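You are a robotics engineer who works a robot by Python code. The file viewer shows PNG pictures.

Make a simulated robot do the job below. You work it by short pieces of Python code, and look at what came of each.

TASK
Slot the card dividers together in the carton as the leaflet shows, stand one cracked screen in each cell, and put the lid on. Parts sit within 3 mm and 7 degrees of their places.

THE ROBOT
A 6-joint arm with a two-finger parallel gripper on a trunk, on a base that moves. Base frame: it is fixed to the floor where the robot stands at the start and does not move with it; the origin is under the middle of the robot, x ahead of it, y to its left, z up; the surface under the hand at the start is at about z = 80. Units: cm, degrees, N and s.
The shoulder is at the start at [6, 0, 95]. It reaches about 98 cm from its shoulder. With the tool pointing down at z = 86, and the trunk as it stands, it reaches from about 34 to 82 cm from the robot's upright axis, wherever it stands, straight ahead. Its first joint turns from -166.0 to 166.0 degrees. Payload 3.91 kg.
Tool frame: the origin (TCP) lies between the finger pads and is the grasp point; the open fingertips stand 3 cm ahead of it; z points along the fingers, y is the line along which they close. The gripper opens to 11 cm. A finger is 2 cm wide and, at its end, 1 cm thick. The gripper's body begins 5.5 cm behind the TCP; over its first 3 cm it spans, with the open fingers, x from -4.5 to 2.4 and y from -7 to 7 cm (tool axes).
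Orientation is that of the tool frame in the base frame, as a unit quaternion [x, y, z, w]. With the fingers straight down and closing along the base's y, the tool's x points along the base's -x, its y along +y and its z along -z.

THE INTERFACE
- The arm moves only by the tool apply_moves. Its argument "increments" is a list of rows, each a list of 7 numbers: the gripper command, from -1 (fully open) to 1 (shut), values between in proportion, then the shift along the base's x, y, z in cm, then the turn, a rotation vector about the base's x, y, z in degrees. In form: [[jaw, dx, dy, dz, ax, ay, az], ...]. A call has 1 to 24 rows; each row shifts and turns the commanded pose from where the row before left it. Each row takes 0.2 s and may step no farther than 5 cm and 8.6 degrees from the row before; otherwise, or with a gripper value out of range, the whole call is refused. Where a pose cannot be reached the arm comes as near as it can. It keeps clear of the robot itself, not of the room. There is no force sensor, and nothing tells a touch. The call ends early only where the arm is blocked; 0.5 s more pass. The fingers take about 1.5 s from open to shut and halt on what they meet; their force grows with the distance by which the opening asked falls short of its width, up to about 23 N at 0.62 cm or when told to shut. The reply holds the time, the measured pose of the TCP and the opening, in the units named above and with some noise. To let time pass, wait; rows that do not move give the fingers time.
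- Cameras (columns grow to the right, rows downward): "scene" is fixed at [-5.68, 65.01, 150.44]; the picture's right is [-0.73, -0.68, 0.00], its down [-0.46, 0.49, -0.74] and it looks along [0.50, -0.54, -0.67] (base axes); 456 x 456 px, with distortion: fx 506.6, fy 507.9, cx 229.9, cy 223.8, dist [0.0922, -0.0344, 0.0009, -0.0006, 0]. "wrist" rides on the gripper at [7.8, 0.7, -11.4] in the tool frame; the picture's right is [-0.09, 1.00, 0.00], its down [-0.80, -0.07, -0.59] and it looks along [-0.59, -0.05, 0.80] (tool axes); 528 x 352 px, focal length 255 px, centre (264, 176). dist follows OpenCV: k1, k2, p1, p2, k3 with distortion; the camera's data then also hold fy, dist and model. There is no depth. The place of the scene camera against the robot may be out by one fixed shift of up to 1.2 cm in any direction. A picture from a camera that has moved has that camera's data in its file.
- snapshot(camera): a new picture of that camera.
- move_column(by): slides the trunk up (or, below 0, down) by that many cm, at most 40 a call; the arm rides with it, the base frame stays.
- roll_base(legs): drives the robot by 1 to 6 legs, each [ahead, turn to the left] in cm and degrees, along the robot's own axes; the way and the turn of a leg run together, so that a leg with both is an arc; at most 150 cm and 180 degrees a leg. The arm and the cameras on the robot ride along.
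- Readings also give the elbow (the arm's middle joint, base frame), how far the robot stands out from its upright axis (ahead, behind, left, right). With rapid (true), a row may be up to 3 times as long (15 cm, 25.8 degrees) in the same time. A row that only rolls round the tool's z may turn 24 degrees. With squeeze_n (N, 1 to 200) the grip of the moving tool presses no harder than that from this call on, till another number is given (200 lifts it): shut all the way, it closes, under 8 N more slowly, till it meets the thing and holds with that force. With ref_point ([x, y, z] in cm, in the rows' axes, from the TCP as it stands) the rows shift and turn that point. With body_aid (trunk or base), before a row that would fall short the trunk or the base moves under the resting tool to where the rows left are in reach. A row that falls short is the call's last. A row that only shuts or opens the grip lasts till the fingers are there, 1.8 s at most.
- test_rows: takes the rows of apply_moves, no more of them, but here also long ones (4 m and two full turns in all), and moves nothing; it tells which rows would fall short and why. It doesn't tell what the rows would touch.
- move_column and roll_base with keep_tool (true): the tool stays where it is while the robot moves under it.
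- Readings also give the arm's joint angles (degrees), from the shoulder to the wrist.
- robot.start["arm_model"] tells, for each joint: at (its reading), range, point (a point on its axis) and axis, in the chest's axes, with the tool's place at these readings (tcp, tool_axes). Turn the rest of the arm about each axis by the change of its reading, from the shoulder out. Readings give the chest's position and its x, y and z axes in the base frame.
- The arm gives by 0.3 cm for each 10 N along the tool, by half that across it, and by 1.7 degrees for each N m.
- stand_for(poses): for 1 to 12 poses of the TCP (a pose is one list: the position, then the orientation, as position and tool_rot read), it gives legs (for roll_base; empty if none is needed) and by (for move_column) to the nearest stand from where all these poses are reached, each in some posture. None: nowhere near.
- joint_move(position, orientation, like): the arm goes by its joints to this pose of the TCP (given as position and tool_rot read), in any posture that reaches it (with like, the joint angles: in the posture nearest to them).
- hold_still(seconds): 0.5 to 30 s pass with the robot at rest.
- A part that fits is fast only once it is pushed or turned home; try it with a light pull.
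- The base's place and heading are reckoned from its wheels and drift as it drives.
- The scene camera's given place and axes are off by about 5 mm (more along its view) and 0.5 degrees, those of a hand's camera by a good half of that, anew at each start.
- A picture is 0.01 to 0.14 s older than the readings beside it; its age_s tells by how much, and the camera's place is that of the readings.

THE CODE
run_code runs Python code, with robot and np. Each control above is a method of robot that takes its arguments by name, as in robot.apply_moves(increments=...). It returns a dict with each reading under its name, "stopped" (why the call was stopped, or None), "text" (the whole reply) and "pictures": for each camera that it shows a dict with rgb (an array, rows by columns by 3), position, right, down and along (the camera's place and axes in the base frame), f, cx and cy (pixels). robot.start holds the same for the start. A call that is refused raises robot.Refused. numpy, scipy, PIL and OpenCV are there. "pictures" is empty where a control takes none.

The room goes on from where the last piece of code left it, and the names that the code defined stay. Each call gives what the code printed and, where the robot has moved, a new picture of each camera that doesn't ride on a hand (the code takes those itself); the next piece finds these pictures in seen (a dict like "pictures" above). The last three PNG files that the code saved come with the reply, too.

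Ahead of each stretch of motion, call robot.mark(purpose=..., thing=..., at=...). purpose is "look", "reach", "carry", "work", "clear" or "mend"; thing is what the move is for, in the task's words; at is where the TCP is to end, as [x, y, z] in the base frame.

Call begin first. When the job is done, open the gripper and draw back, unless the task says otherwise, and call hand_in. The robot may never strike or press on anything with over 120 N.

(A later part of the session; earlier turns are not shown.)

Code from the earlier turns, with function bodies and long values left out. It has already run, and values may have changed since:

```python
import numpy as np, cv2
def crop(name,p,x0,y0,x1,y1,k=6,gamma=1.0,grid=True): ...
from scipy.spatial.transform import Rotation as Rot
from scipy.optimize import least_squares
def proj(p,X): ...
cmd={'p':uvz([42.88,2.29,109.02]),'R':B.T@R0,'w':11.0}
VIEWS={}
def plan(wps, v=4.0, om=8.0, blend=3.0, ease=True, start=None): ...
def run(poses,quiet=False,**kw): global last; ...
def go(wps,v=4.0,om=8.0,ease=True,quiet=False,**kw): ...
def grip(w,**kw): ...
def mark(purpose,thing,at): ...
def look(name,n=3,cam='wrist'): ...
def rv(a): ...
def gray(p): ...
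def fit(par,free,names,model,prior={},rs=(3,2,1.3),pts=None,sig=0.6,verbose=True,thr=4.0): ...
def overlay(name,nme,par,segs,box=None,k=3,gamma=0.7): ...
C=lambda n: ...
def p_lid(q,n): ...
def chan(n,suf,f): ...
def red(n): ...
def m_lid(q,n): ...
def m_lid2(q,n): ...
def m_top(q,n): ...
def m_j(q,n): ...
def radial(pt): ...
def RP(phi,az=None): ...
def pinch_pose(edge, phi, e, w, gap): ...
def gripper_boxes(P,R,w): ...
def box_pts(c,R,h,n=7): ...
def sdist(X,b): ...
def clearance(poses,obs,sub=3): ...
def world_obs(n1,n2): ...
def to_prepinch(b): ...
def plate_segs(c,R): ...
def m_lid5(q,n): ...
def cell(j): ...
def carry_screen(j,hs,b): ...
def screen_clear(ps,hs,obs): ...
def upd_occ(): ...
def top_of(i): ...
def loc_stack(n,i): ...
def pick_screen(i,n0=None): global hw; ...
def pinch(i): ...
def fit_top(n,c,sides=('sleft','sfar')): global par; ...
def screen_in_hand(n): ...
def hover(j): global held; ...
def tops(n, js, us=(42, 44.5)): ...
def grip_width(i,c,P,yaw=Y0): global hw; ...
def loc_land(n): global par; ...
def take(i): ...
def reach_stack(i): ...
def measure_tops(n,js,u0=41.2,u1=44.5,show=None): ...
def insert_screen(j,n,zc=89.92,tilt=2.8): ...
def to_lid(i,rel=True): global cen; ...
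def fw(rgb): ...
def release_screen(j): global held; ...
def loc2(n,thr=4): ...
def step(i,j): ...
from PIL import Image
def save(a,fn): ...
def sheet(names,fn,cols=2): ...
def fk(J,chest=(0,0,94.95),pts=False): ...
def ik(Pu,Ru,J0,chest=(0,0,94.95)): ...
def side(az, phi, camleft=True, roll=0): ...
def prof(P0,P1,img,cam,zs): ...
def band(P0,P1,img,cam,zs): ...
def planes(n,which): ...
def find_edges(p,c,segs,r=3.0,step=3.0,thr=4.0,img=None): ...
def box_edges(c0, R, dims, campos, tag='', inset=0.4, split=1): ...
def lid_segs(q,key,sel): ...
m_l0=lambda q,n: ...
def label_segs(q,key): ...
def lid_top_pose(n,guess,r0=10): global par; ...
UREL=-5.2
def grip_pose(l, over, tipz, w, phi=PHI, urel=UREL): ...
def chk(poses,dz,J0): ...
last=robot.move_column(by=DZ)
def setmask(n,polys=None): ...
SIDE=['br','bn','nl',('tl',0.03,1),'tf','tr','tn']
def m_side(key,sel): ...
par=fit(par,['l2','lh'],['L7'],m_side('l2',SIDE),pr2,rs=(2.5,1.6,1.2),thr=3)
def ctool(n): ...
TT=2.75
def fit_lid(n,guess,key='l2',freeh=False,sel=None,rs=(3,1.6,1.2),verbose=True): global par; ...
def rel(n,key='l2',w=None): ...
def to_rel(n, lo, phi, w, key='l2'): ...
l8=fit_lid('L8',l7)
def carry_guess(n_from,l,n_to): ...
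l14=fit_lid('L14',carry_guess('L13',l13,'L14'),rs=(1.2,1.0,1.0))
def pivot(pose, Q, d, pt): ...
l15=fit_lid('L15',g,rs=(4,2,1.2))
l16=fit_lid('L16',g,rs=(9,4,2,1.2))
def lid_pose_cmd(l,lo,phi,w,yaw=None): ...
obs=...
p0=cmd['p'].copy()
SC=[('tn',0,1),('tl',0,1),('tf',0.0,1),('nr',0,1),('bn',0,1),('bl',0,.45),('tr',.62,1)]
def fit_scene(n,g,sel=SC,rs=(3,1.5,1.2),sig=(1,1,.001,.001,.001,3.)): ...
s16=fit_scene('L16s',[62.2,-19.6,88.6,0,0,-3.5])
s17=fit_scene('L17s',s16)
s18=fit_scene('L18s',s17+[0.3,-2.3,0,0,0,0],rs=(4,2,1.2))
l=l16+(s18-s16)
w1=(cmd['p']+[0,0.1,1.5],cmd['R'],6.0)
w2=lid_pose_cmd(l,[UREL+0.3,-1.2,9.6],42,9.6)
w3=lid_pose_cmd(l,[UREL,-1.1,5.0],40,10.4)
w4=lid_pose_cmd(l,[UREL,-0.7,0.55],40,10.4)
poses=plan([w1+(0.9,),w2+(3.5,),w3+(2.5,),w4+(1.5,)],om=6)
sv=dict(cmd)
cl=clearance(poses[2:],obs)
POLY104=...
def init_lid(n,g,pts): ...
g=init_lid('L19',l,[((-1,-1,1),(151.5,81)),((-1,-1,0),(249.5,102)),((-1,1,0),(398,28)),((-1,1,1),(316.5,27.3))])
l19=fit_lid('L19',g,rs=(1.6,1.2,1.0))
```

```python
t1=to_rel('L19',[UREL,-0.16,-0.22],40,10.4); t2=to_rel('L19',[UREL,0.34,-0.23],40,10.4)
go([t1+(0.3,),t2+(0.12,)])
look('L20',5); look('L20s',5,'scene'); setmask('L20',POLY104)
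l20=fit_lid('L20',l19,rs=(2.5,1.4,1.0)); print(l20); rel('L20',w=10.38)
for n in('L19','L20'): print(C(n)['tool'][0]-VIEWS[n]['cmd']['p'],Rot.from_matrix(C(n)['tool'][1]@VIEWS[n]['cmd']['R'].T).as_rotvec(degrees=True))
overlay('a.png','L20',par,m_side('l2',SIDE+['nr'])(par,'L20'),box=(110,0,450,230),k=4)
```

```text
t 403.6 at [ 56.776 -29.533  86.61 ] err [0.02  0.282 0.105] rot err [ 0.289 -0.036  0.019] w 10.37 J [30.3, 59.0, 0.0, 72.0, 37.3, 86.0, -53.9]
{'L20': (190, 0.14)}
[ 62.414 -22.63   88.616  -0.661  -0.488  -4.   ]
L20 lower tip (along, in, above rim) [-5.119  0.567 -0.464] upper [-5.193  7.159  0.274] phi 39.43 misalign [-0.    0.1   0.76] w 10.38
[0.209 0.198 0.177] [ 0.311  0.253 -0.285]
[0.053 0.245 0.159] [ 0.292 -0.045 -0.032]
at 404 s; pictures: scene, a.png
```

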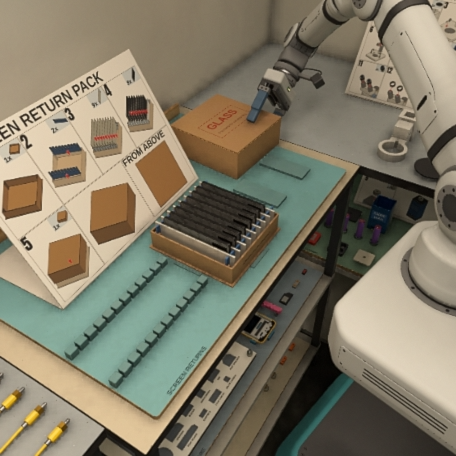

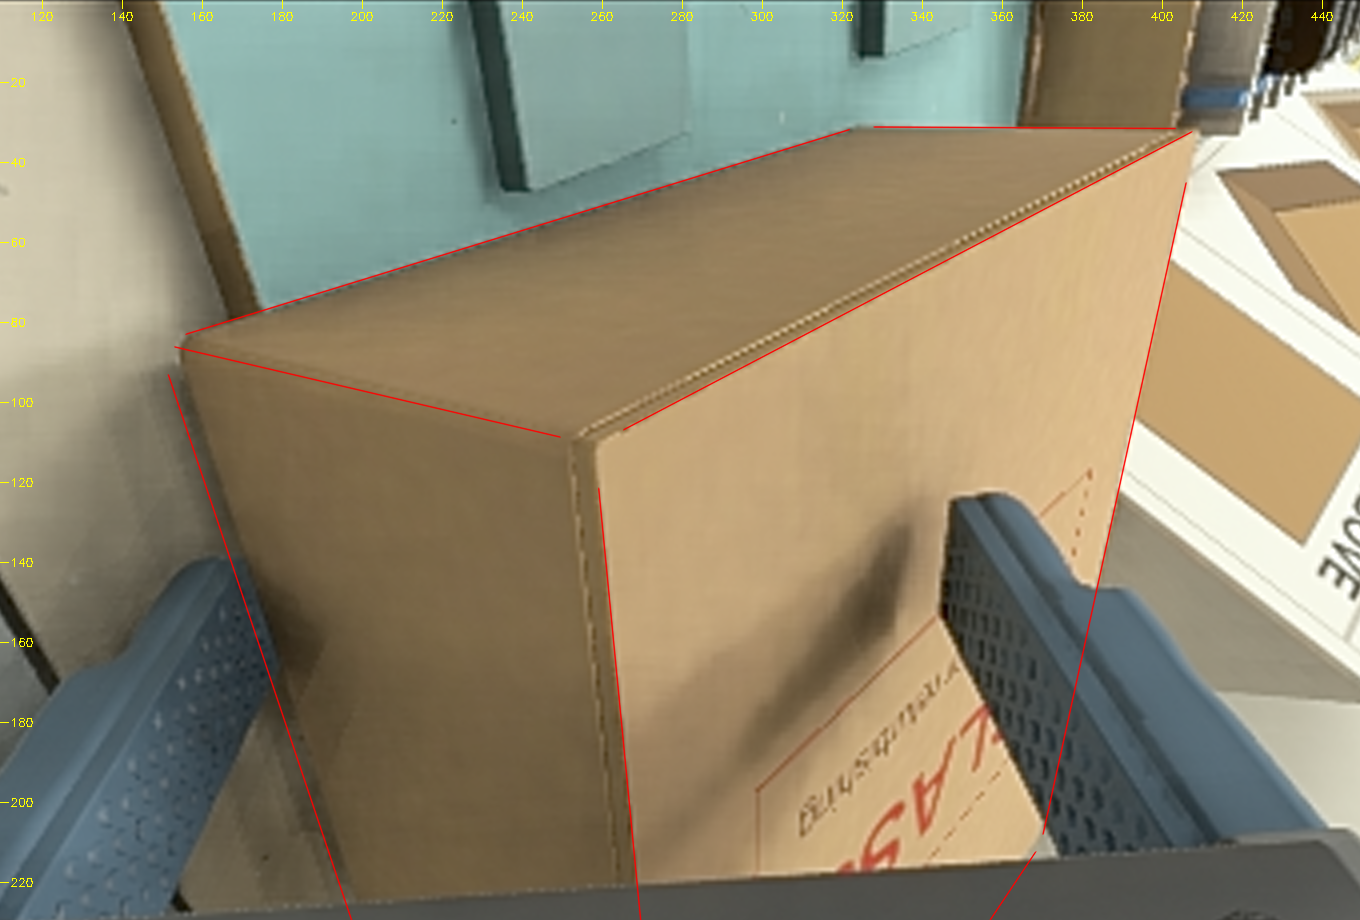

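```python
def m_side(key,sel):
    def f_(q,n):
        q=dict(q); q['lidd']=np.r_[q['lidd'][:2],q['lh']]; out=lid_segs(q,key,sel)
        return [(s[0],s[1],s[2],np.array([0,0,1.]) if s[0]=='br' and POL else None) for s in out]
    return f_
POL=True
def orange(n):
    gray(VIEWS[n]); a=VIEWS[n]['rgb'].astype(np.float32); VIEWS[n]['g']=1.5*a[...,0]-0.9*a[...,2]
for n,g,w in(('L20',l19+[0,0.1,0,0,0,0],10.38),('L19',l19,10.38),('L14',l14,9.56),('L15',l15,9.6),('L16',l16,4.71),('L8',l8,8.3)):
    orange(n); a=fit_lid(n,g,sel=SIDE[1:],rs=(2.5,1.4,1.0),verbose=False); rel(n,w=w); a=fit_lid(n,a,rs=(2,1.2,1.0)); print(a); rel(n,w=w)
    if n=='L20': l20=a; overlay('a.png','L20',par,m_side('l2',SIDE+['nr'])(par,'L20'),box=(110,0,450,230),k=4)
```

```text
L20 lower tip (along, in, above rim) [-5.133  0.5   -0.417] upper [-5.21   7.108  0.307] phi 39.54 misalign [-0.    0.04  0.72] w 10.38
{'L20': (196, 0.14)}
[ 62.52  -22.334  88.416  -0.05   -0.152  -3.775]
L20 lower tip (along, in, above rim) [-5.19   0.202 -0.207] upper [-5.287  6.879  0.461] phi 40.03 misalign [ 0.   -0.25  0.54] w 10.38
L19 lower tip (along, in, above rim) [-5.172  0.066  0.305] upper [-5.08   6.639  1.057] phi 39.29 misalign [-0.    0.55 -0.13] w 10.38
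{'L19': (197, 0.14)}
[ 62.604 -22.494  88.444  -0.086  -0.109  -3.489]
L19 lower tip (along, in, above rim) [-5.211 -0.123  0.451] upper [-5.131  6.496  1.166] phi 39.62 misalign [-0.    0.38 -0.23] w 10.38
L14 lower tip (along, in, above rim) [-5.089  0.488 -0.287] upper [-5.067  5.792  0.387] phi 33.69 misalign [-0.    0.34  0.28] w 9.56
{'L14': (179, 0.13)}
[ 62.263 -20.995  88.449  -0.117  -0.111  -1.441]
L14 lower tip (along, in, above rim) [-5.128  0.213 -0.141] upper [-5.13   5.562  0.503] phi 34.02 misalign [-0.    0.09  0.16] w 9.56
L15 lower tip (along, in, above rim) [-5.138  0.178 -0.077] upper [-5.186  3.88   1.501] phi 22.68 misalign [-0.    0.08  0.93] w 9.6
{'L15': (173, 0.1)}
[ 62.426 -20.201  88.733  -2.024  -0.003  -2.105]
L15 lower tip (along, in, above rim) [-5.143  0.11  -0.059] upper [-5.195  3.82   1.516] phi 22.73 misalign [-0.    0.06  0.93] w 9.6
L16 lower tip (along, in, above rim) [-4.721  0.172  2.93 ] upper [-4.817  2.146 -0.075] phi 24.81 misalign [ 0.   -0.04  2.71] w 4.71
{'L16': (160, 0.12)}
[ 62.317 -19.449  88.312   0.232  -0.073  -4.057]
L16 lower tip (along, in, above rim) [-4.753 -0.131  3.043] upper [-4.858  1.861  0.029] phi 25.06 misalign [ 0.   -0.16  2.66] w 4.71
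L8 lower tip (along, in, above rim) [-5.209  0.016  0.553] upper [-5.211  2.806  1.09 ] phi 19.64 misalign [-0.    0.1   0.32] w 8.3
{'L8': (163, 0.12)}
[ 62.236 -21.275  88.311  -0.081  -0.127  -1.198]
L8 lower tip (along, in, above rim) [-5.211 -0.018  0.56 ] upper [-5.214  2.774  1.096] phi 19.65 misalign [-0.    0.09  0.33] w 8.3
at 404 s; pictures: a.png
```

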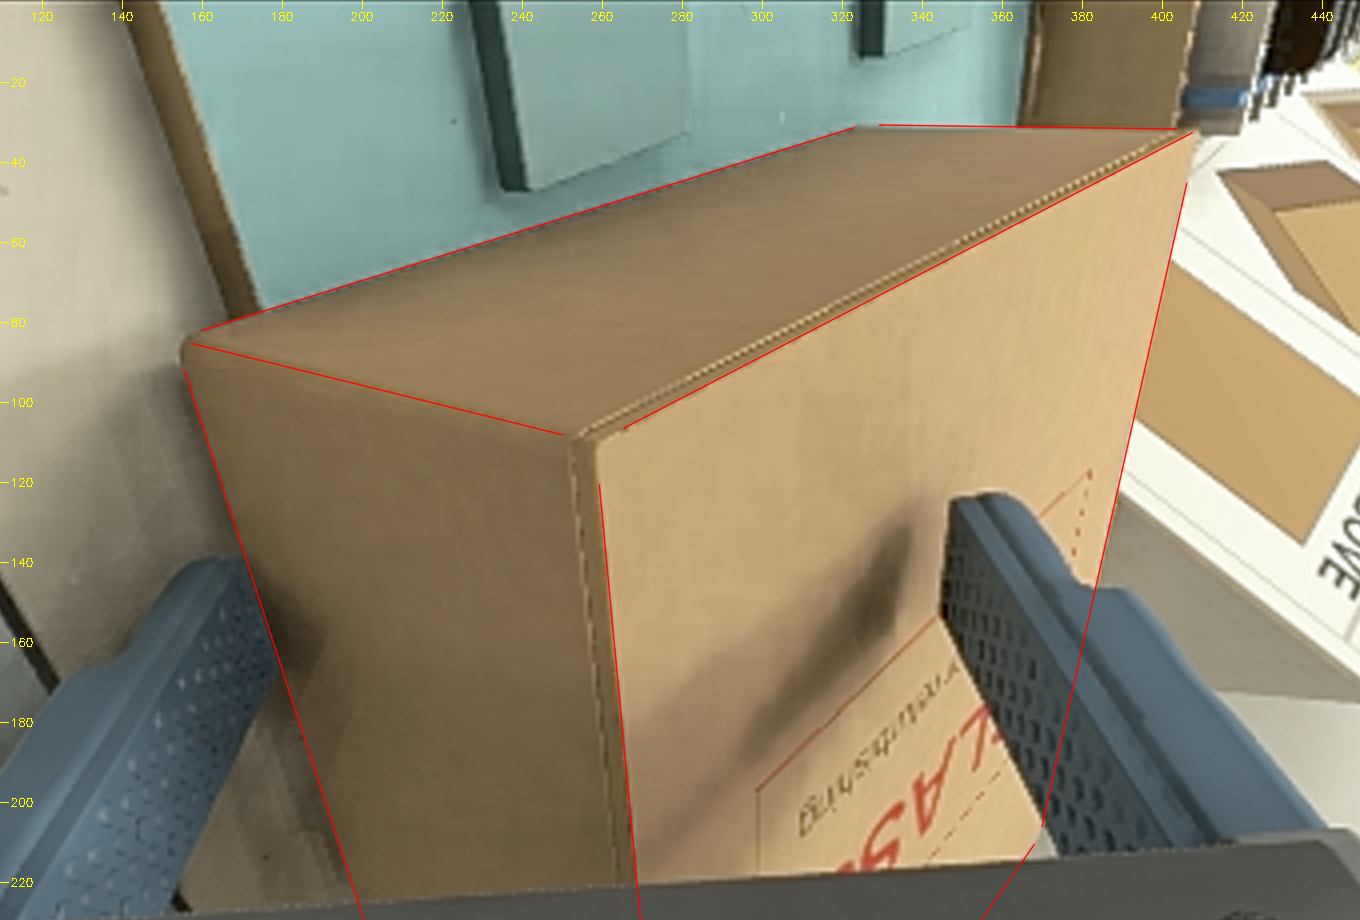

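```python
p0=cmd['p'].copy()
go([(p0+[0.0,0.02,-0.09],cmd['R'],10.4,0.08),(p0+[0.01,0.16,-0.1],cmd['R'],10.4,0.08)])
look('L21',5); look('L21s',5,'scene'); setmask('L21',POLY104); orange('L21')
l21=fit_lid('L21',carry_guess('L20',l20,'L21'),rs=(1.5,1.2,1.0)); print(l21); rel('L21',w=last['width'])
for n in('L20','L21'): print(C(n)['tool'][0]-VIEWS[n]['cmd']['p'],Rot.from_matrix(C(n)['tool'][1]@VIEWS[n]['cmd']['R'].T).as_rotvec(degrees=True))
ims=[crop(None,VIEWS[n],152,125,192,185,14,0.45) for n in('L20','L21')]
Image.fromarray(np.hstack(ims)).save('a.png')
```

```text
t 404.7 at [ 56.835 -29.494  86.59 ] err [0.069 0.162 0.185] rot err [ 0.119 -0.168  0.07 ] w 10.34 J [30.2, 59.0, 0.0, 72.0, 37.2, 85.9, -53.8]
{'L21': (197, 0.15)}
[ 62.549 -22.24   88.408  -0.065  -0.217  -3.685]
L21 lower tip (along, in, above rim) [-5.186  0.208 -0.206] upper [-5.277  6.875  0.417] phi 40.15 misalign [ 0.   -0.28  0.45] w 10.34
[0.053 0.245 0.159] [ 0.292 -0.045 -0.032]
[0.088 0.174 0.229] [ 0.155 -0.128 -0.031]
at 405 s; pictures: scene, a.png
```

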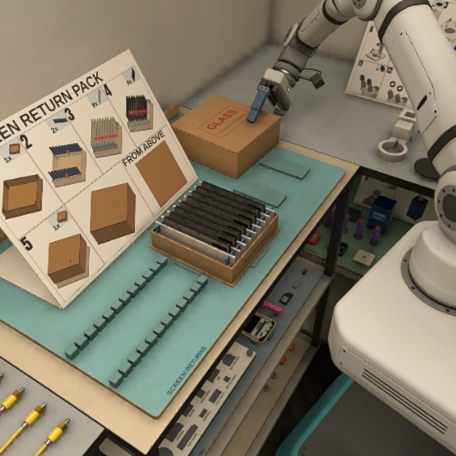

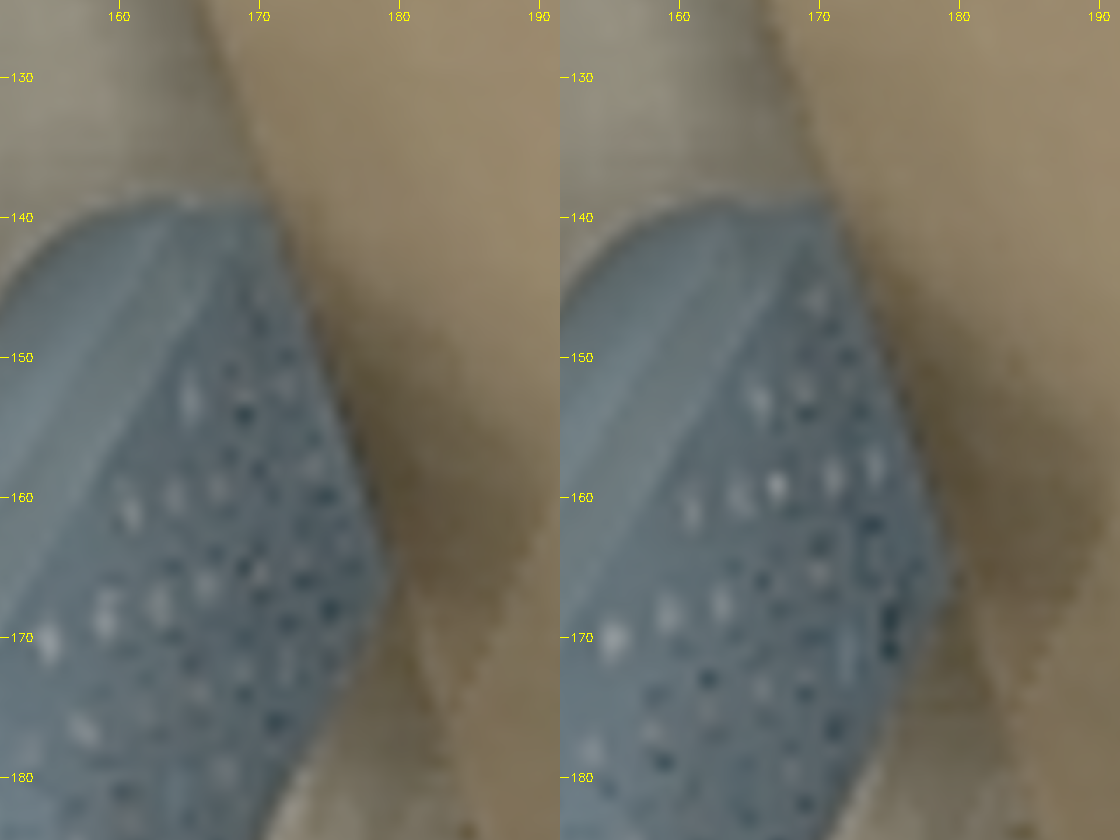

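```python
mark('reach','lid',cmd['p'])
grip(9.1,squeeze_n=7)
POLY98=[[[0,230],[528,202],[528,352],[0,352]],[[151,130],[179,130],[189,170],[166,225],[83,230]],[[338,118],[363,116],[437,215],[358,220],[337,160]]]
look('L22',5); look('L22s',5,'scene'); setmask('L22',POLY98); orange('L22')
def guess_rim(n,lprev,e=0.29,urel=UREL,zleft=None):
    w=VIEWS[n]['width']; P_,R_=C(n)['tool']; rim=P_+R_@np.array([0,-w/2,TT-e]); tl=np.degrees(np.arcsin((rim[2]-(zleft or 81.13))/18)); Rl=rv([0,0,lprev[5]])@rv([-tl,0,0])
    return np.r_[rim-Rl@[urel,-par['lidd'][1]/2,-7.28],Rot.from_matrix(Rl).as_rotvec(degrees=True)]
l22=fit_lid('L22',guess_rim('L22',l21),rs=(2.5,1.3,1.0)); print(l22); rel('L22')
overlay('a.png','L22',par,m_side('l2',SIDE+['nr'])(par,'L22'),box=(110,0,450,230),k=4)
```

```text
t 406.1 at [ 57.002 -29.475  86.63 ] err [0.235 0.18  0.225] rot err [ 0.653 -0.033 -0.086] w 9.58 J [30.2, 59.2, 0.0, 71.9, 37.5, 86.2, -53.9]
{'L22': (195, 0.13)}
[ 62.712 -21.892  88.556  -0.576  -0.256  -4.211]
L22 lower tip (along, in, above rim) [-5.183  0.207 -0.157] upper [-5.282  6.253 -0.007] phi 39.14 misalign [ 0.   -0.06  0.86] w 9.58
at 406 s; pictures: scene, a.png
```

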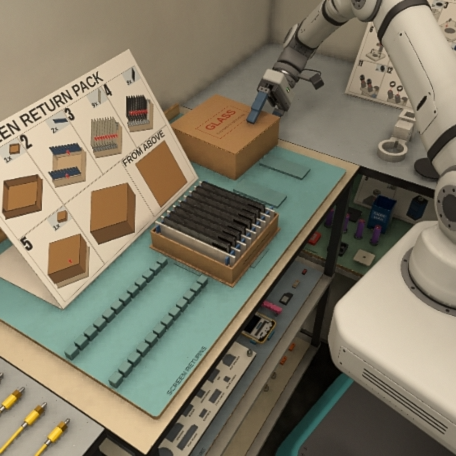

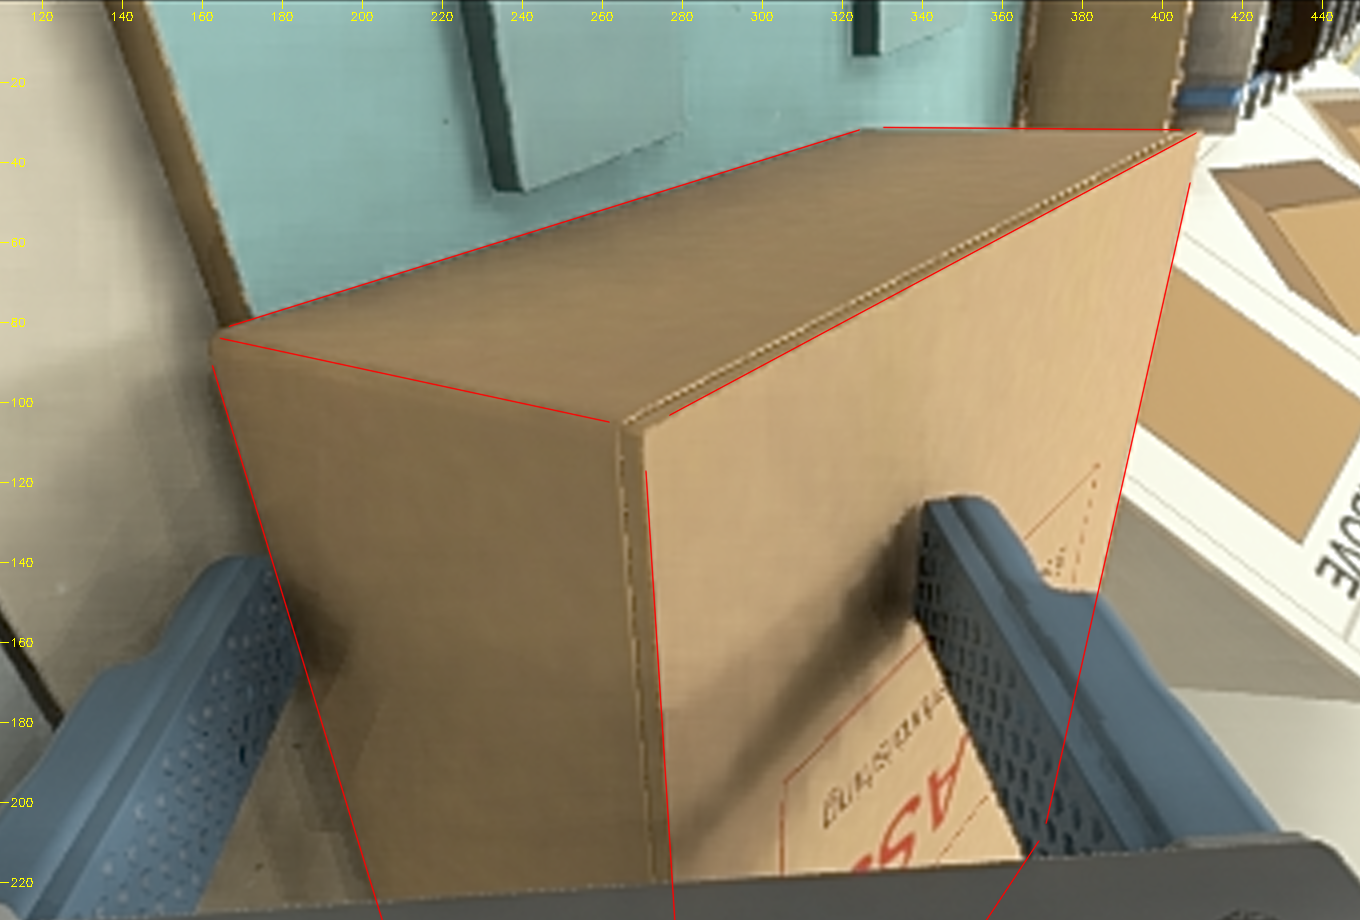

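```python
p0=cmd['p'].copy()
mark('carry','lid',p0+[0,0,1.3])
cmd['w']=7.0
go([(p0+[0.0,0.0,1.3],cmd['R'],7.0,0.4)],squeeze_n=9)
look('L23',5); look('L23s',5,'scene'); setmask('L23',POLY98); orange('L23')
par['l2']=carry_guess('L22',l22,'L23'); overlay('b.png','L23',par,m_side('l2',SIDE+['nr'])(par,'L23'),box=(110,0,450,230),k=3)
```

```text
t 407.7 at [ 56.946 -29.342  87.89 ] err [0.18  0.313 0.185] rot err [ 0.8    0.311 -0.049] w 8.95 J [30.1, 57.9, 0.0, 72.3, 37.5, 87.0, -53.0]
at 408 s; pictures: scene, b.png
```

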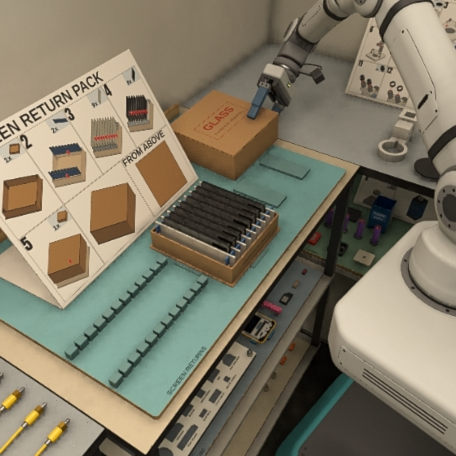

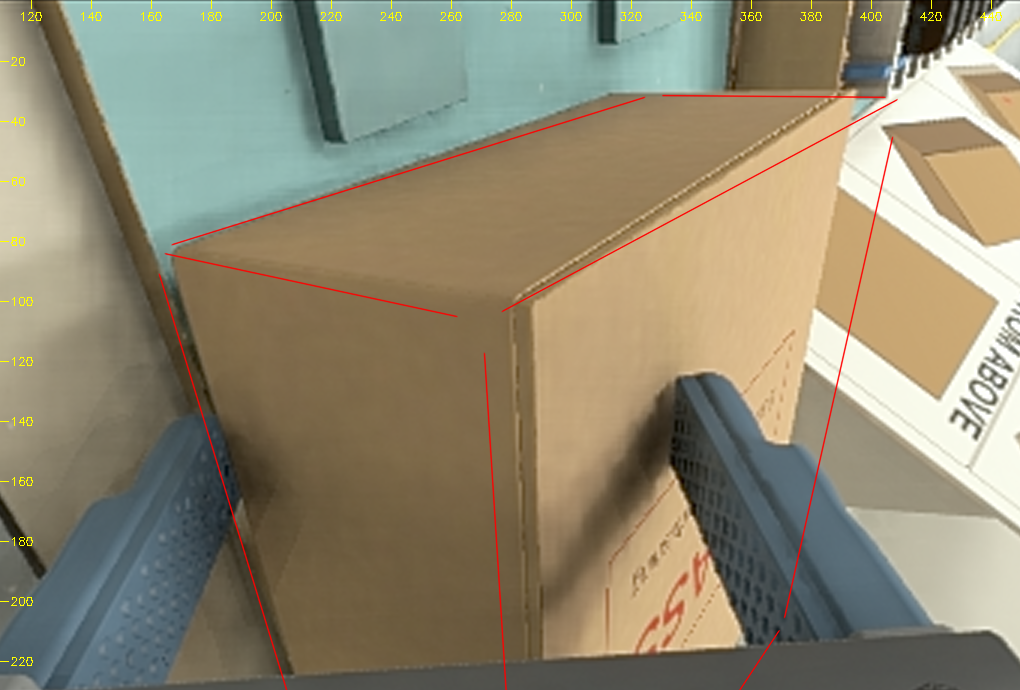

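```python
POLY90=[[[0,230],[528,202],[528,352],[0,352]],[[158,130],[186,130],[196,170],[173,225],[92,230]],[[332,119],[356,117],[428,215],[351,220],[331,160]]]
setmask('L23',POLY90); orange('L23')
g=init_lid('L23',guess_rim('L23',l22),[((-1,-1,1),(165,82.5)),((-1,-1,0),(286.5,101)),((-1,1,0),(394,30)),((-1,1,1),(312,30.7))]); print(g)
l23=fit_lid('L23',g,rs=(2.0,1.3,1.0)); print(l23); rel('L23')
a=overlay(None,'L23',par,m_side('l2',SIDE+['nr'])(par,'L23'),box=(110,0,450,230),k=4); Image.fromarray(a).save('a.png')
ims=[crop(None,VIEWS['L22'],158,125,198,185,14,0.45),crop(None,VIEWS['L23'],163,125,203,185,14,0.45)]
Image.fromarray(np.hstack(ims)).save('b.png')
def corners(l): 
    return np.array([l[:3]+rv(l[3:])@[a*par['lidd'][0]/2,b*par['lidd'][1]/2,-7.28] for a,b in((-1,-1),(1,-1),(1,1),(-1,1))])
print(corners(l21)); print(corners(l23))
```

```text
[ 62.746 -21.011  89.145  -5.78    0.321  -4.062]
{'L23': (180, 0.12)}
[ 62.693 -21.015  89.277  -5.476   0.032  -3.993]
L23 lower tip (along, in, above rim) [-5.177  0.238 -0.121] upper [-5.231  5.268  0.002] phi 34.19 misalign [-0.    0.02  0.64] w 8.95
[[ 52.572 -30.654  81.101]
 [ 71.419 -31.868  81.174]
 [ 72.58  -13.844  81.155]
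 [ 53.733 -12.63   81.083]]
[[ 52.617 -30.021  82.865]
 [ 71.458 -31.334  82.917]
 [ 72.713 -13.399  81.195]
 [ 53.872 -12.085  81.142]]
at 408 s; pictures: a.png, b.png
```

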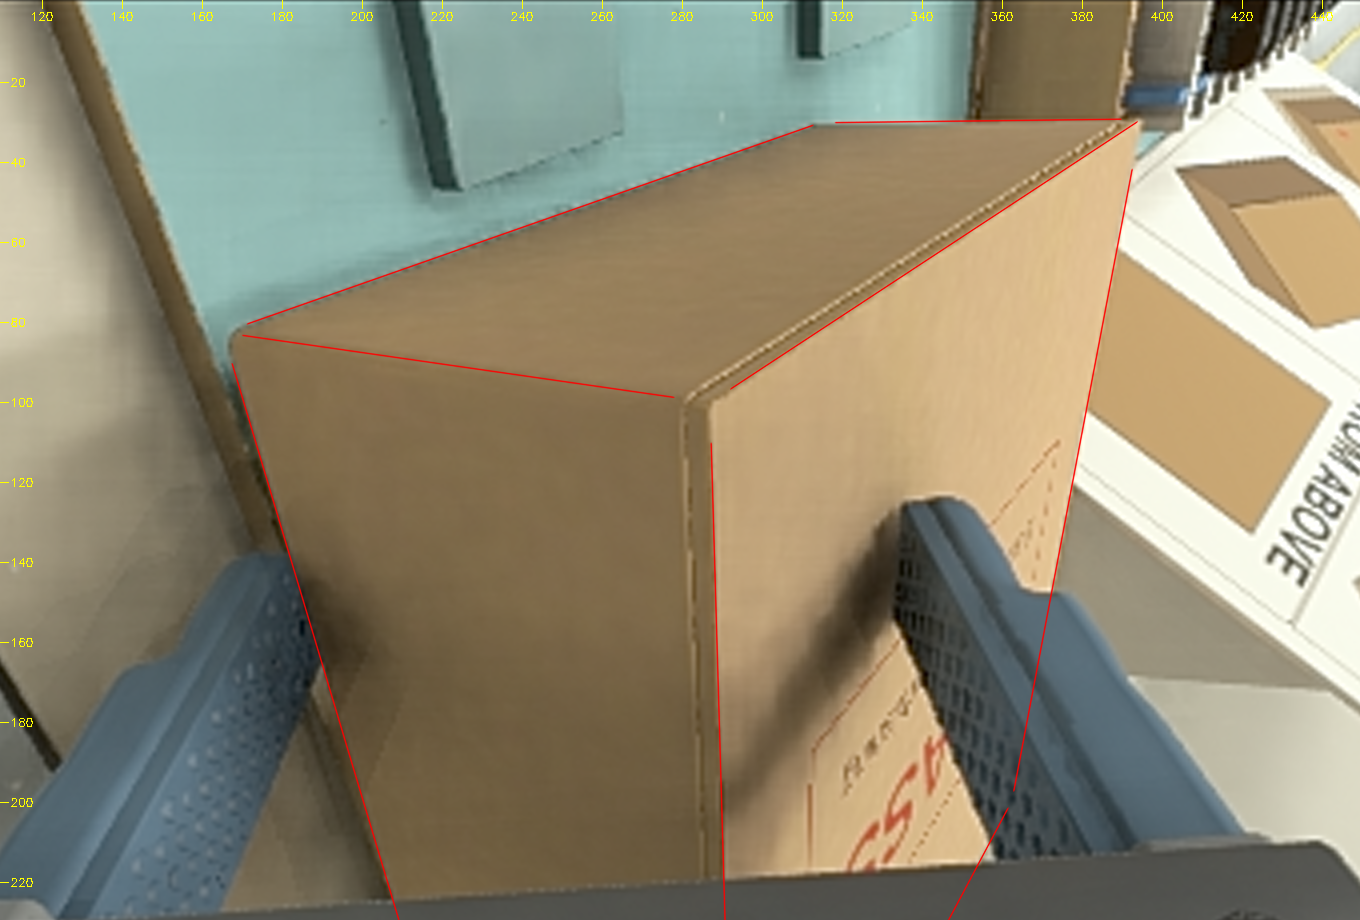

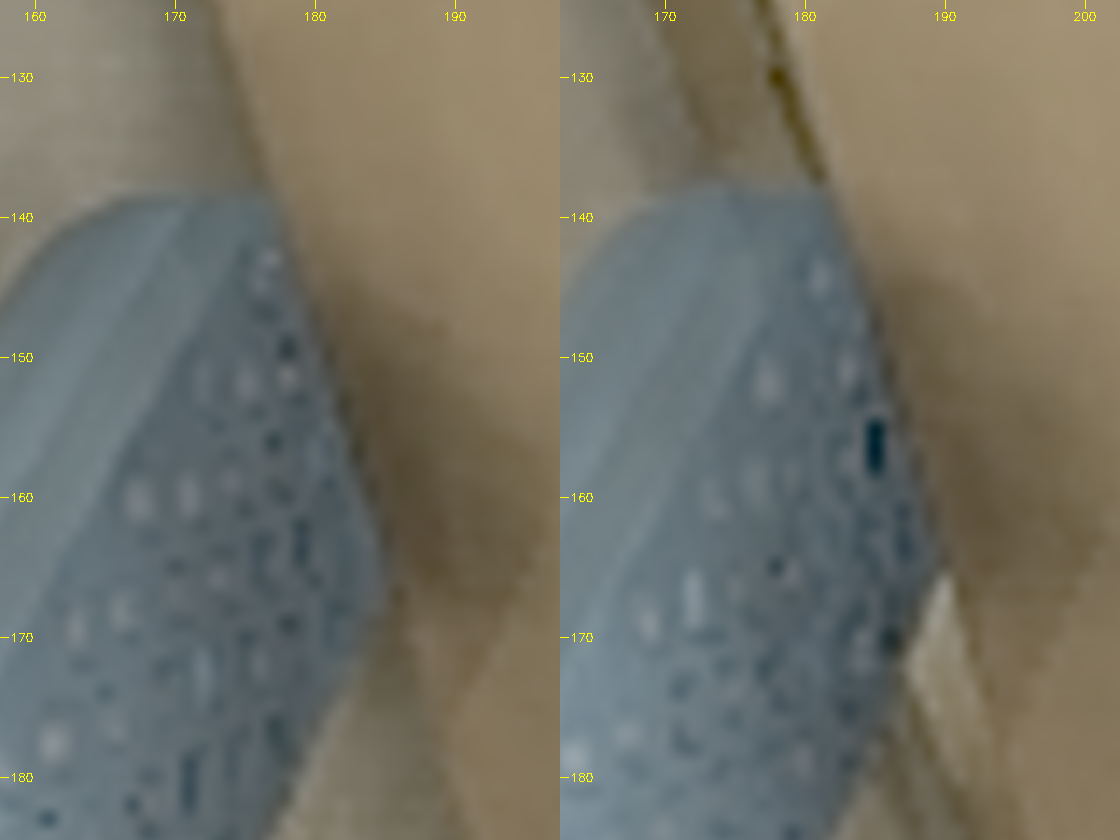

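```python
cur=(cmd['p'].copy(),cmd['R'].copy(),7.0); pt=[0,-8.95/2,TT-0.27]; ax=rv([0,0,l23[5]])[:,0]
wps=[pivot(cur,rv(ax*13.5*f_),[0,-0.3*f_,-0.3*f_],pt)+(1.0,) for f_ in(0.33,0.66,1)]
go(wps,om=1.5,squeeze_n=6)
look('L24',5); look('L24s',5,'scene'); setmask('L24'); orange('L24')
par['l2']=guess_rim('L24',l23); overlay('b.png','L24',par,m_side('l2',SIDE+['nr'])(par,'L24'),box=(110,0,450,230),k=4)
```

```text
t 410.4 at [ 56.857 -30.731  87.8  ] err [0.174 0.42  0.298] rot err [-0.047  0.041 -0.161] w 7.95 J [32.8, 65.2, 0.0, 63.8, 43.6, 99.4, -53.6]
at 410 s; pictures: scene, b.png
```

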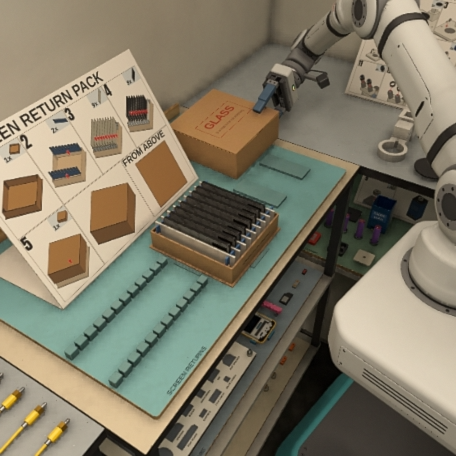

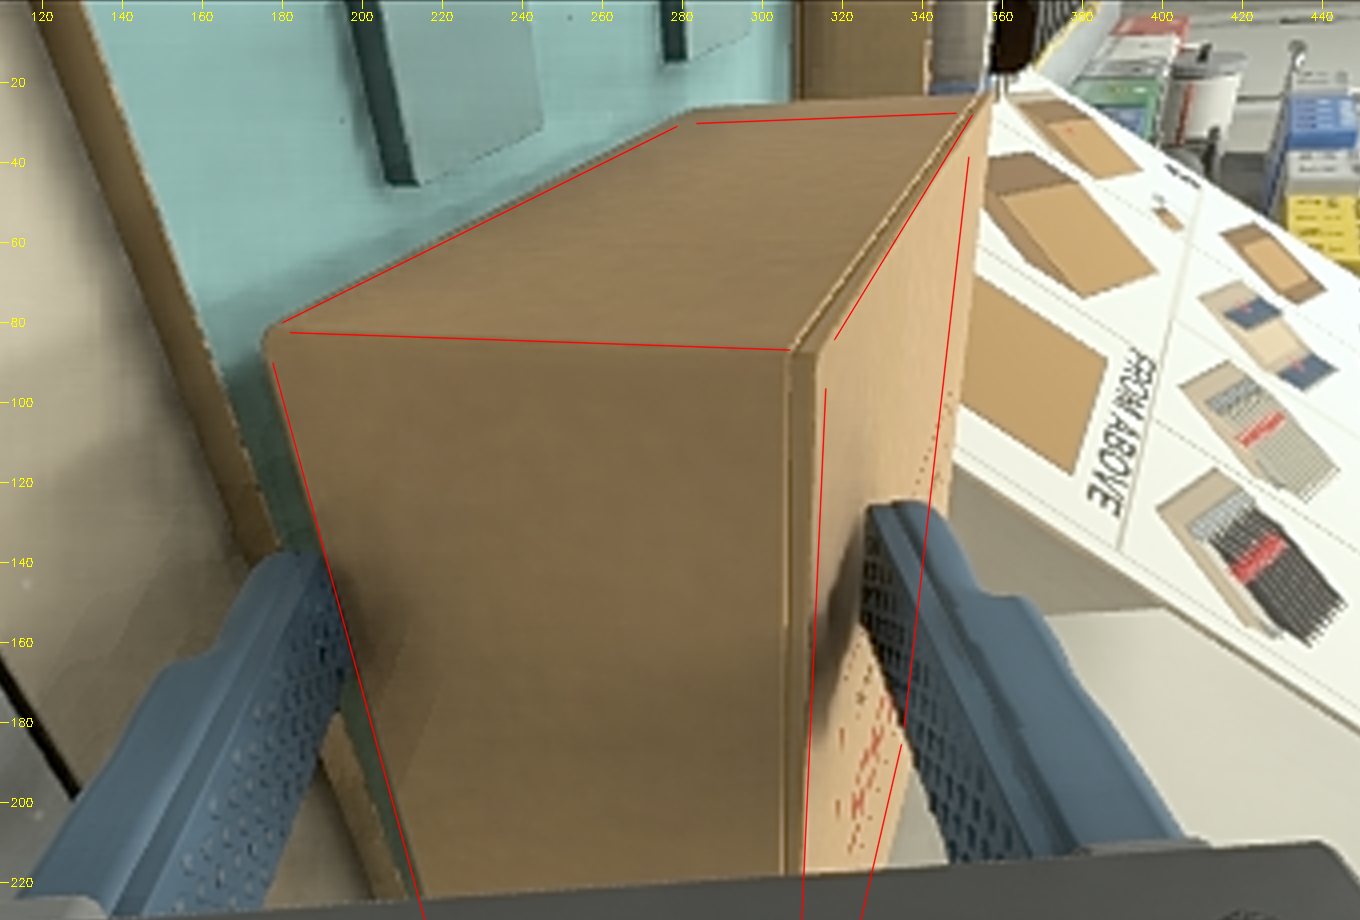

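```python
POLY80=[[[0,230],[528,202],[528,352],[0,352]],[[167,130],[194,130],[204,170],[182,225],[103,230]],[[324,120],[348,118],[415,215],[343,220],[323,160]]]
setmask('L24',POLY80); orange('L24')
g=init_lid('L24',guess_rim('L24',l23),[((-1,-1,1),(174,81.5)),((-1,-1,0),(313,87.5)),((-1,1,0),(357.5,22.5)),((-1,1,1),(282.5,26.3))]); print(g)
l24=fit_lid('L24',g,rs=(2.0,1.3,1.0)); print(l24); rel('L24'); print(corners(l24))
a=overlay(None,'L24',par,m_side('l2',SIDE+['nr'])(par,'L24'),box=(110,0,450,230),k=4); Image.fromarray(a).save('a.png')
ims=[crop(None,VIEWS['L23'],163,125,203,185,14,0.45),crop(None,VIEWS['L24'],171,125,211,185,14,0.45)]
Image.fromarray(np.hstack(ims)).save('b.png')
```

```text
[ 62.512 -20.893  89.493  -5.087   0.136  -2.831]
{'L24': (159, 0.12)}
[ 62.469 -20.976  89.628  -4.91   -0.171  -2.826]
L24 lower tip (along, in, above rim) [-5.16   0.253 -0.086] upper [-5.146  3.229  0.006] phi 21.98 misalign [-0.   -0.17 -0.71] w 7.95
[[ 52.598 -30.122  83.098]
 [ 71.461 -31.049  83.194]
 [ 72.353 -13.076  81.65 ]
 [ 53.489 -12.148  81.554]]
at 410 s; pictures: a.png, b.png
```

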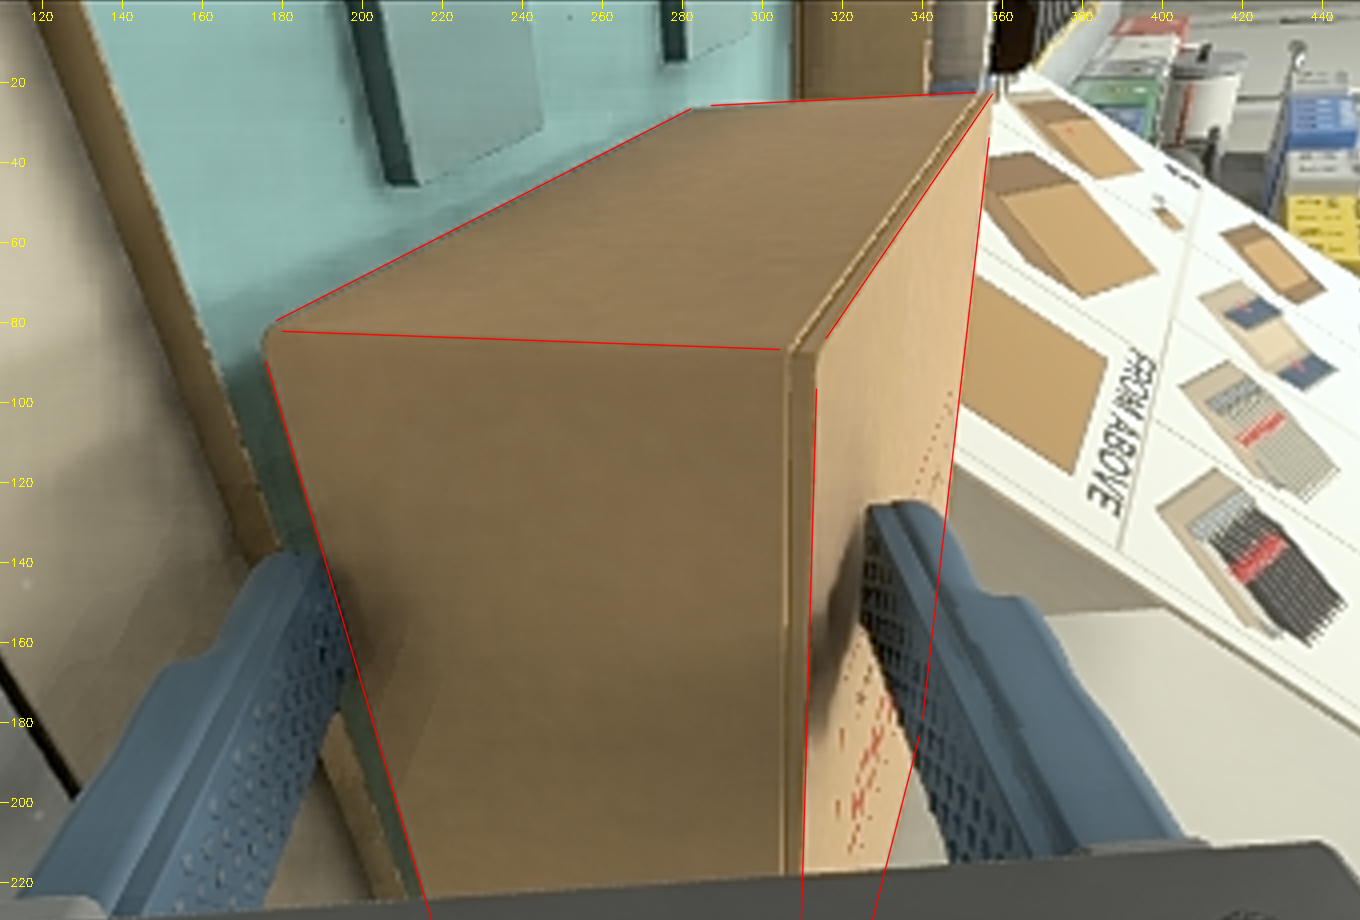

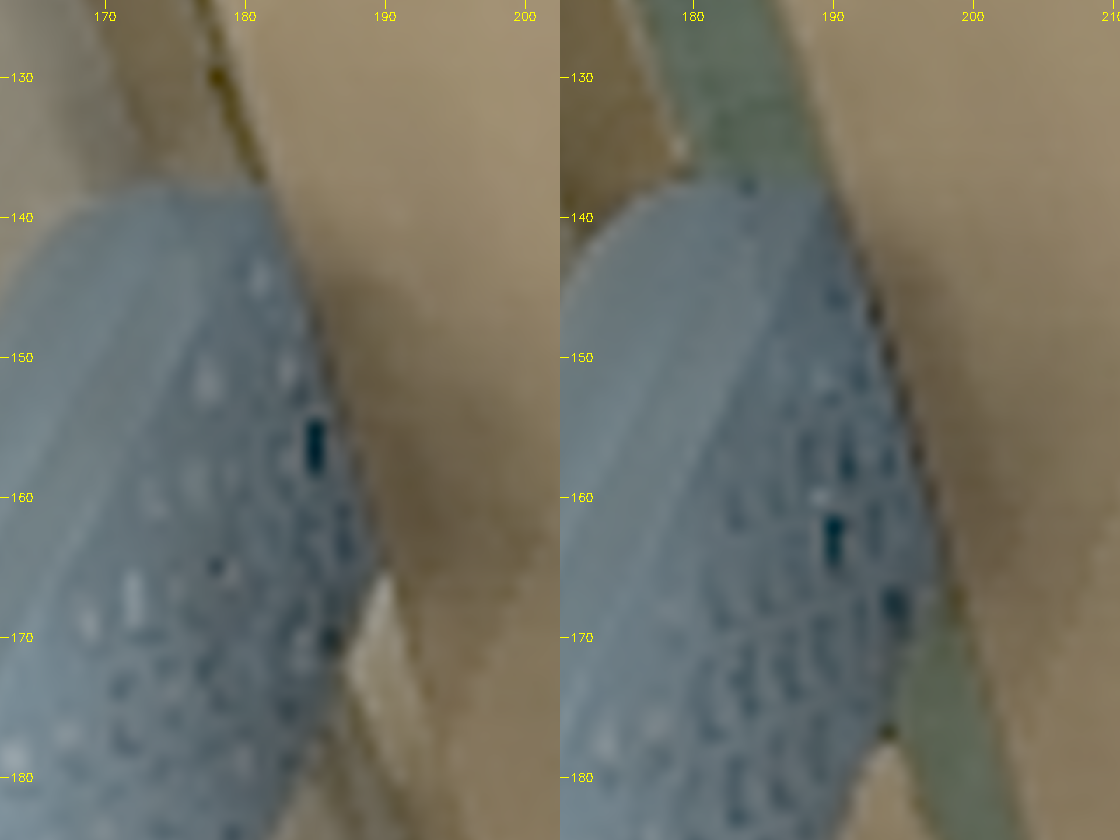

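```python
def inh(n,l):
    P,R=C(n)['tool']; return R.T@(l[:3]-P),R.T@rv(l[3:])
def cmd_for(n,l,lt):
    # command that takes the lid from its pose l in view n to the pose lt
    P,R=C(n)['tool']; cm=VIEWS[n]['cmd']; Lp,LR=inh(n,l); Rt=rv(lt[3:])@LR.T; Pt=np.array(lt[:3])-Rt@Lp
    return cm['p']+(Pt-P),Rt@R.T@cm['R'],7.0
wps=[cmd_for('L24',l24,[61.8,-21,91.6,-2,0,-2.5])+(1.0,),cmd_for('L24',l24,[56,-20.3,95.5,0,0,-1.2])+(2.0,),cmd_for('L24',l24,[49.5,-18.5,97.4,0,0,-0.2])+(2.0,)]
poses=plan(wps,om=2.5); print(len(poses)); print(np.round(chk(poses,9.1,last['joint angles'])[:,:7],1)[::2])
mark('carry','lid',cmd_for('L24',l24,[47.5,5.8,90.8,0,0,-0.2])[0])
run(poses,squeeze_n=13)
look('L25',5); look('L25s',5,'scene'); setmask('L25',POLY80); orange('L25')
l25=fit_lid('L25',carry_guess('L24',l24,'L25'),rs=(2.5,1.3,1.0)); print(l25); rel('L25'); print(corners(l25))
overlay('a.png','L25',par,m_side('l2',SIDE+['nr'])(par,'L25'),k=3)
```

```text
10
[[ 33.2  65.7  63.1  43.7 100.5 -53.7   0. ]
 [ 34.2  63.5  66.1  44.  102.8 -54.6   0. ]
 [ 35.8  58.9  73.2  42.3 103.2 -57.5   0. ]
 [ 37.6  54.3  80.6  40.2 102.6 -60.7   0. ]
 [ 39.3  50.1  87.8  37.9 101.2 -63.9   0. ]]
t 412.8 at [ 44.17  -28.395  94.51 ] err [0.013 0.339 0.06 ] rot err [ 0.28   0.191 -0.133] w 7.88 J [39.5, 49.0, 0.0, 89.6, 37.7, 101.0, -64.2]
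{'L25': (160, 0.18)}
[ 49.449 -18.586  97.236   0.38    0.08   -0.152]
L25 lower tip (along, in, above rim) [-5.183  0.205 -0.043] upper [-5.161  3.17  -0.023] phi 22.11 misalign [-0.   -0.12 -0.72] w 7.88
[[ 39.971 -27.543  89.909]
 [ 58.858 -27.593  89.883]
 [ 58.906  -9.532  90.003]
 [ 40.019  -9.482  90.029]]
at 413 s; pictures: scene, a.png
```

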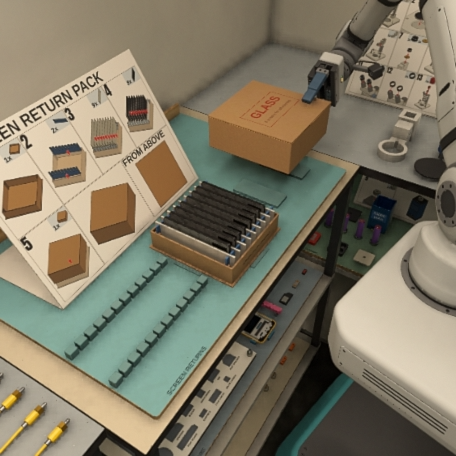

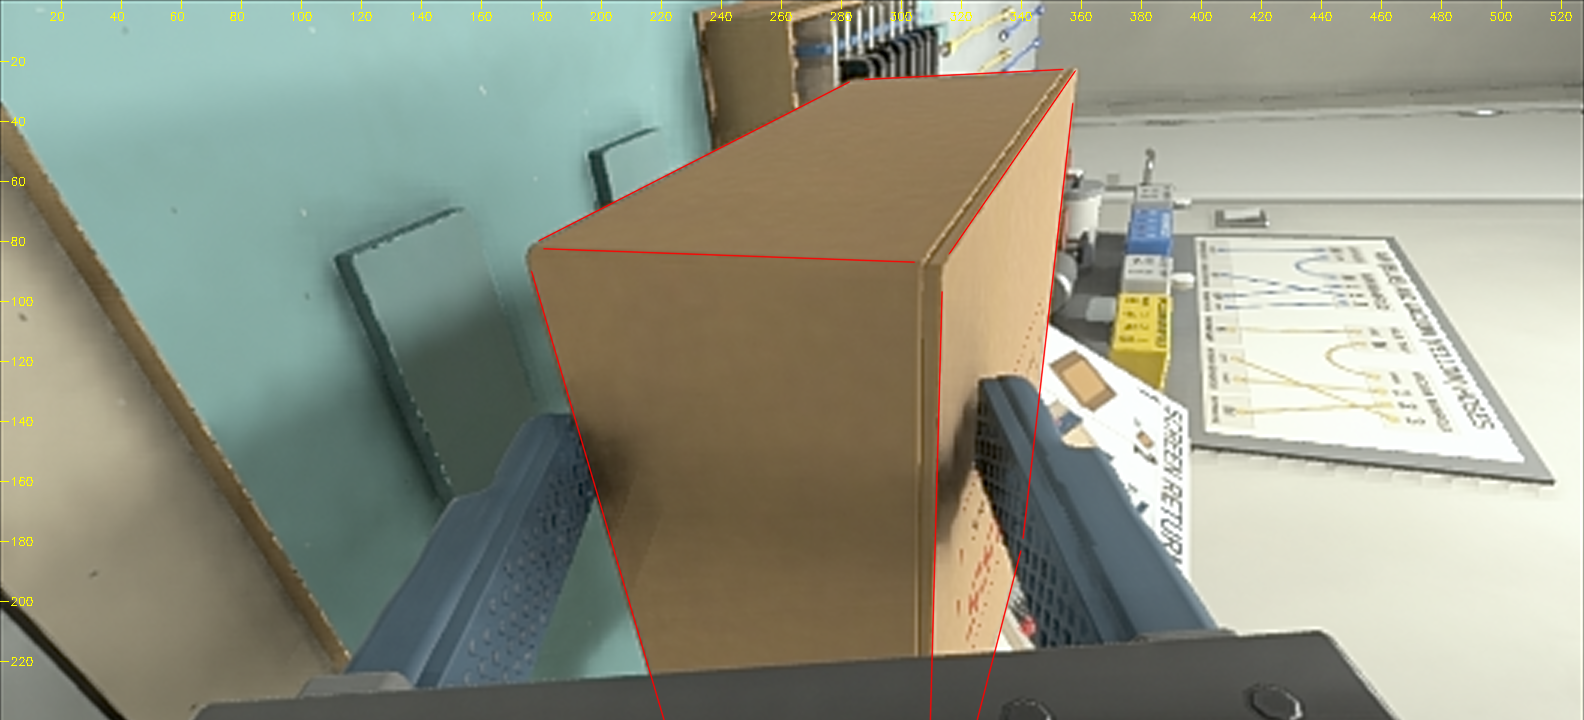

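```python
print(inh('L24',l24)[0],inh('L25',l25)[0],Rot.from_matrix(inh('L25',l25)[1]@inh('L24',l24)[1].T).as_rotvec(degrees=True))
ims=[np.vstack([crop(None,VIEWS[n],168,75,208,185,7,0.45)]) for n in('L24','L25')]+[crop(None,VIEWS[n],295,75,345,185,7,0.6) for n in('L24','L25')]
Image.fromarray(np.hstack(ims)).save('a.png')
POL=False
for n,l_ in(('L24',l24),('L25',l25)): a=fit_lid(n,l_,rs=(1.3,1.0)); rel(n)
POL=True
```

```text
[-5.074  6.15   8.197] [-5.087  6.181  8.235] [-0.128 -0.005 -0.053]
{'L24': (160, 0.12)}
L24 lower tip (along, in, above rim) [-5.161  0.243 -0.084] upper [-5.147  3.219  0.008] phi 21.98 misalign [-0.   -0.18 -0.71] w 7.95
{'L25': (157, 0.21)}
L25 lower tip (along, in, above rim) [-5.17   0.269 -0.055] upper [-5.156  3.231 -0.033] phi 22.08 misalign [-0.   -0.17 -0.69] w 7.88
at 413 s; pictures: a.png
```

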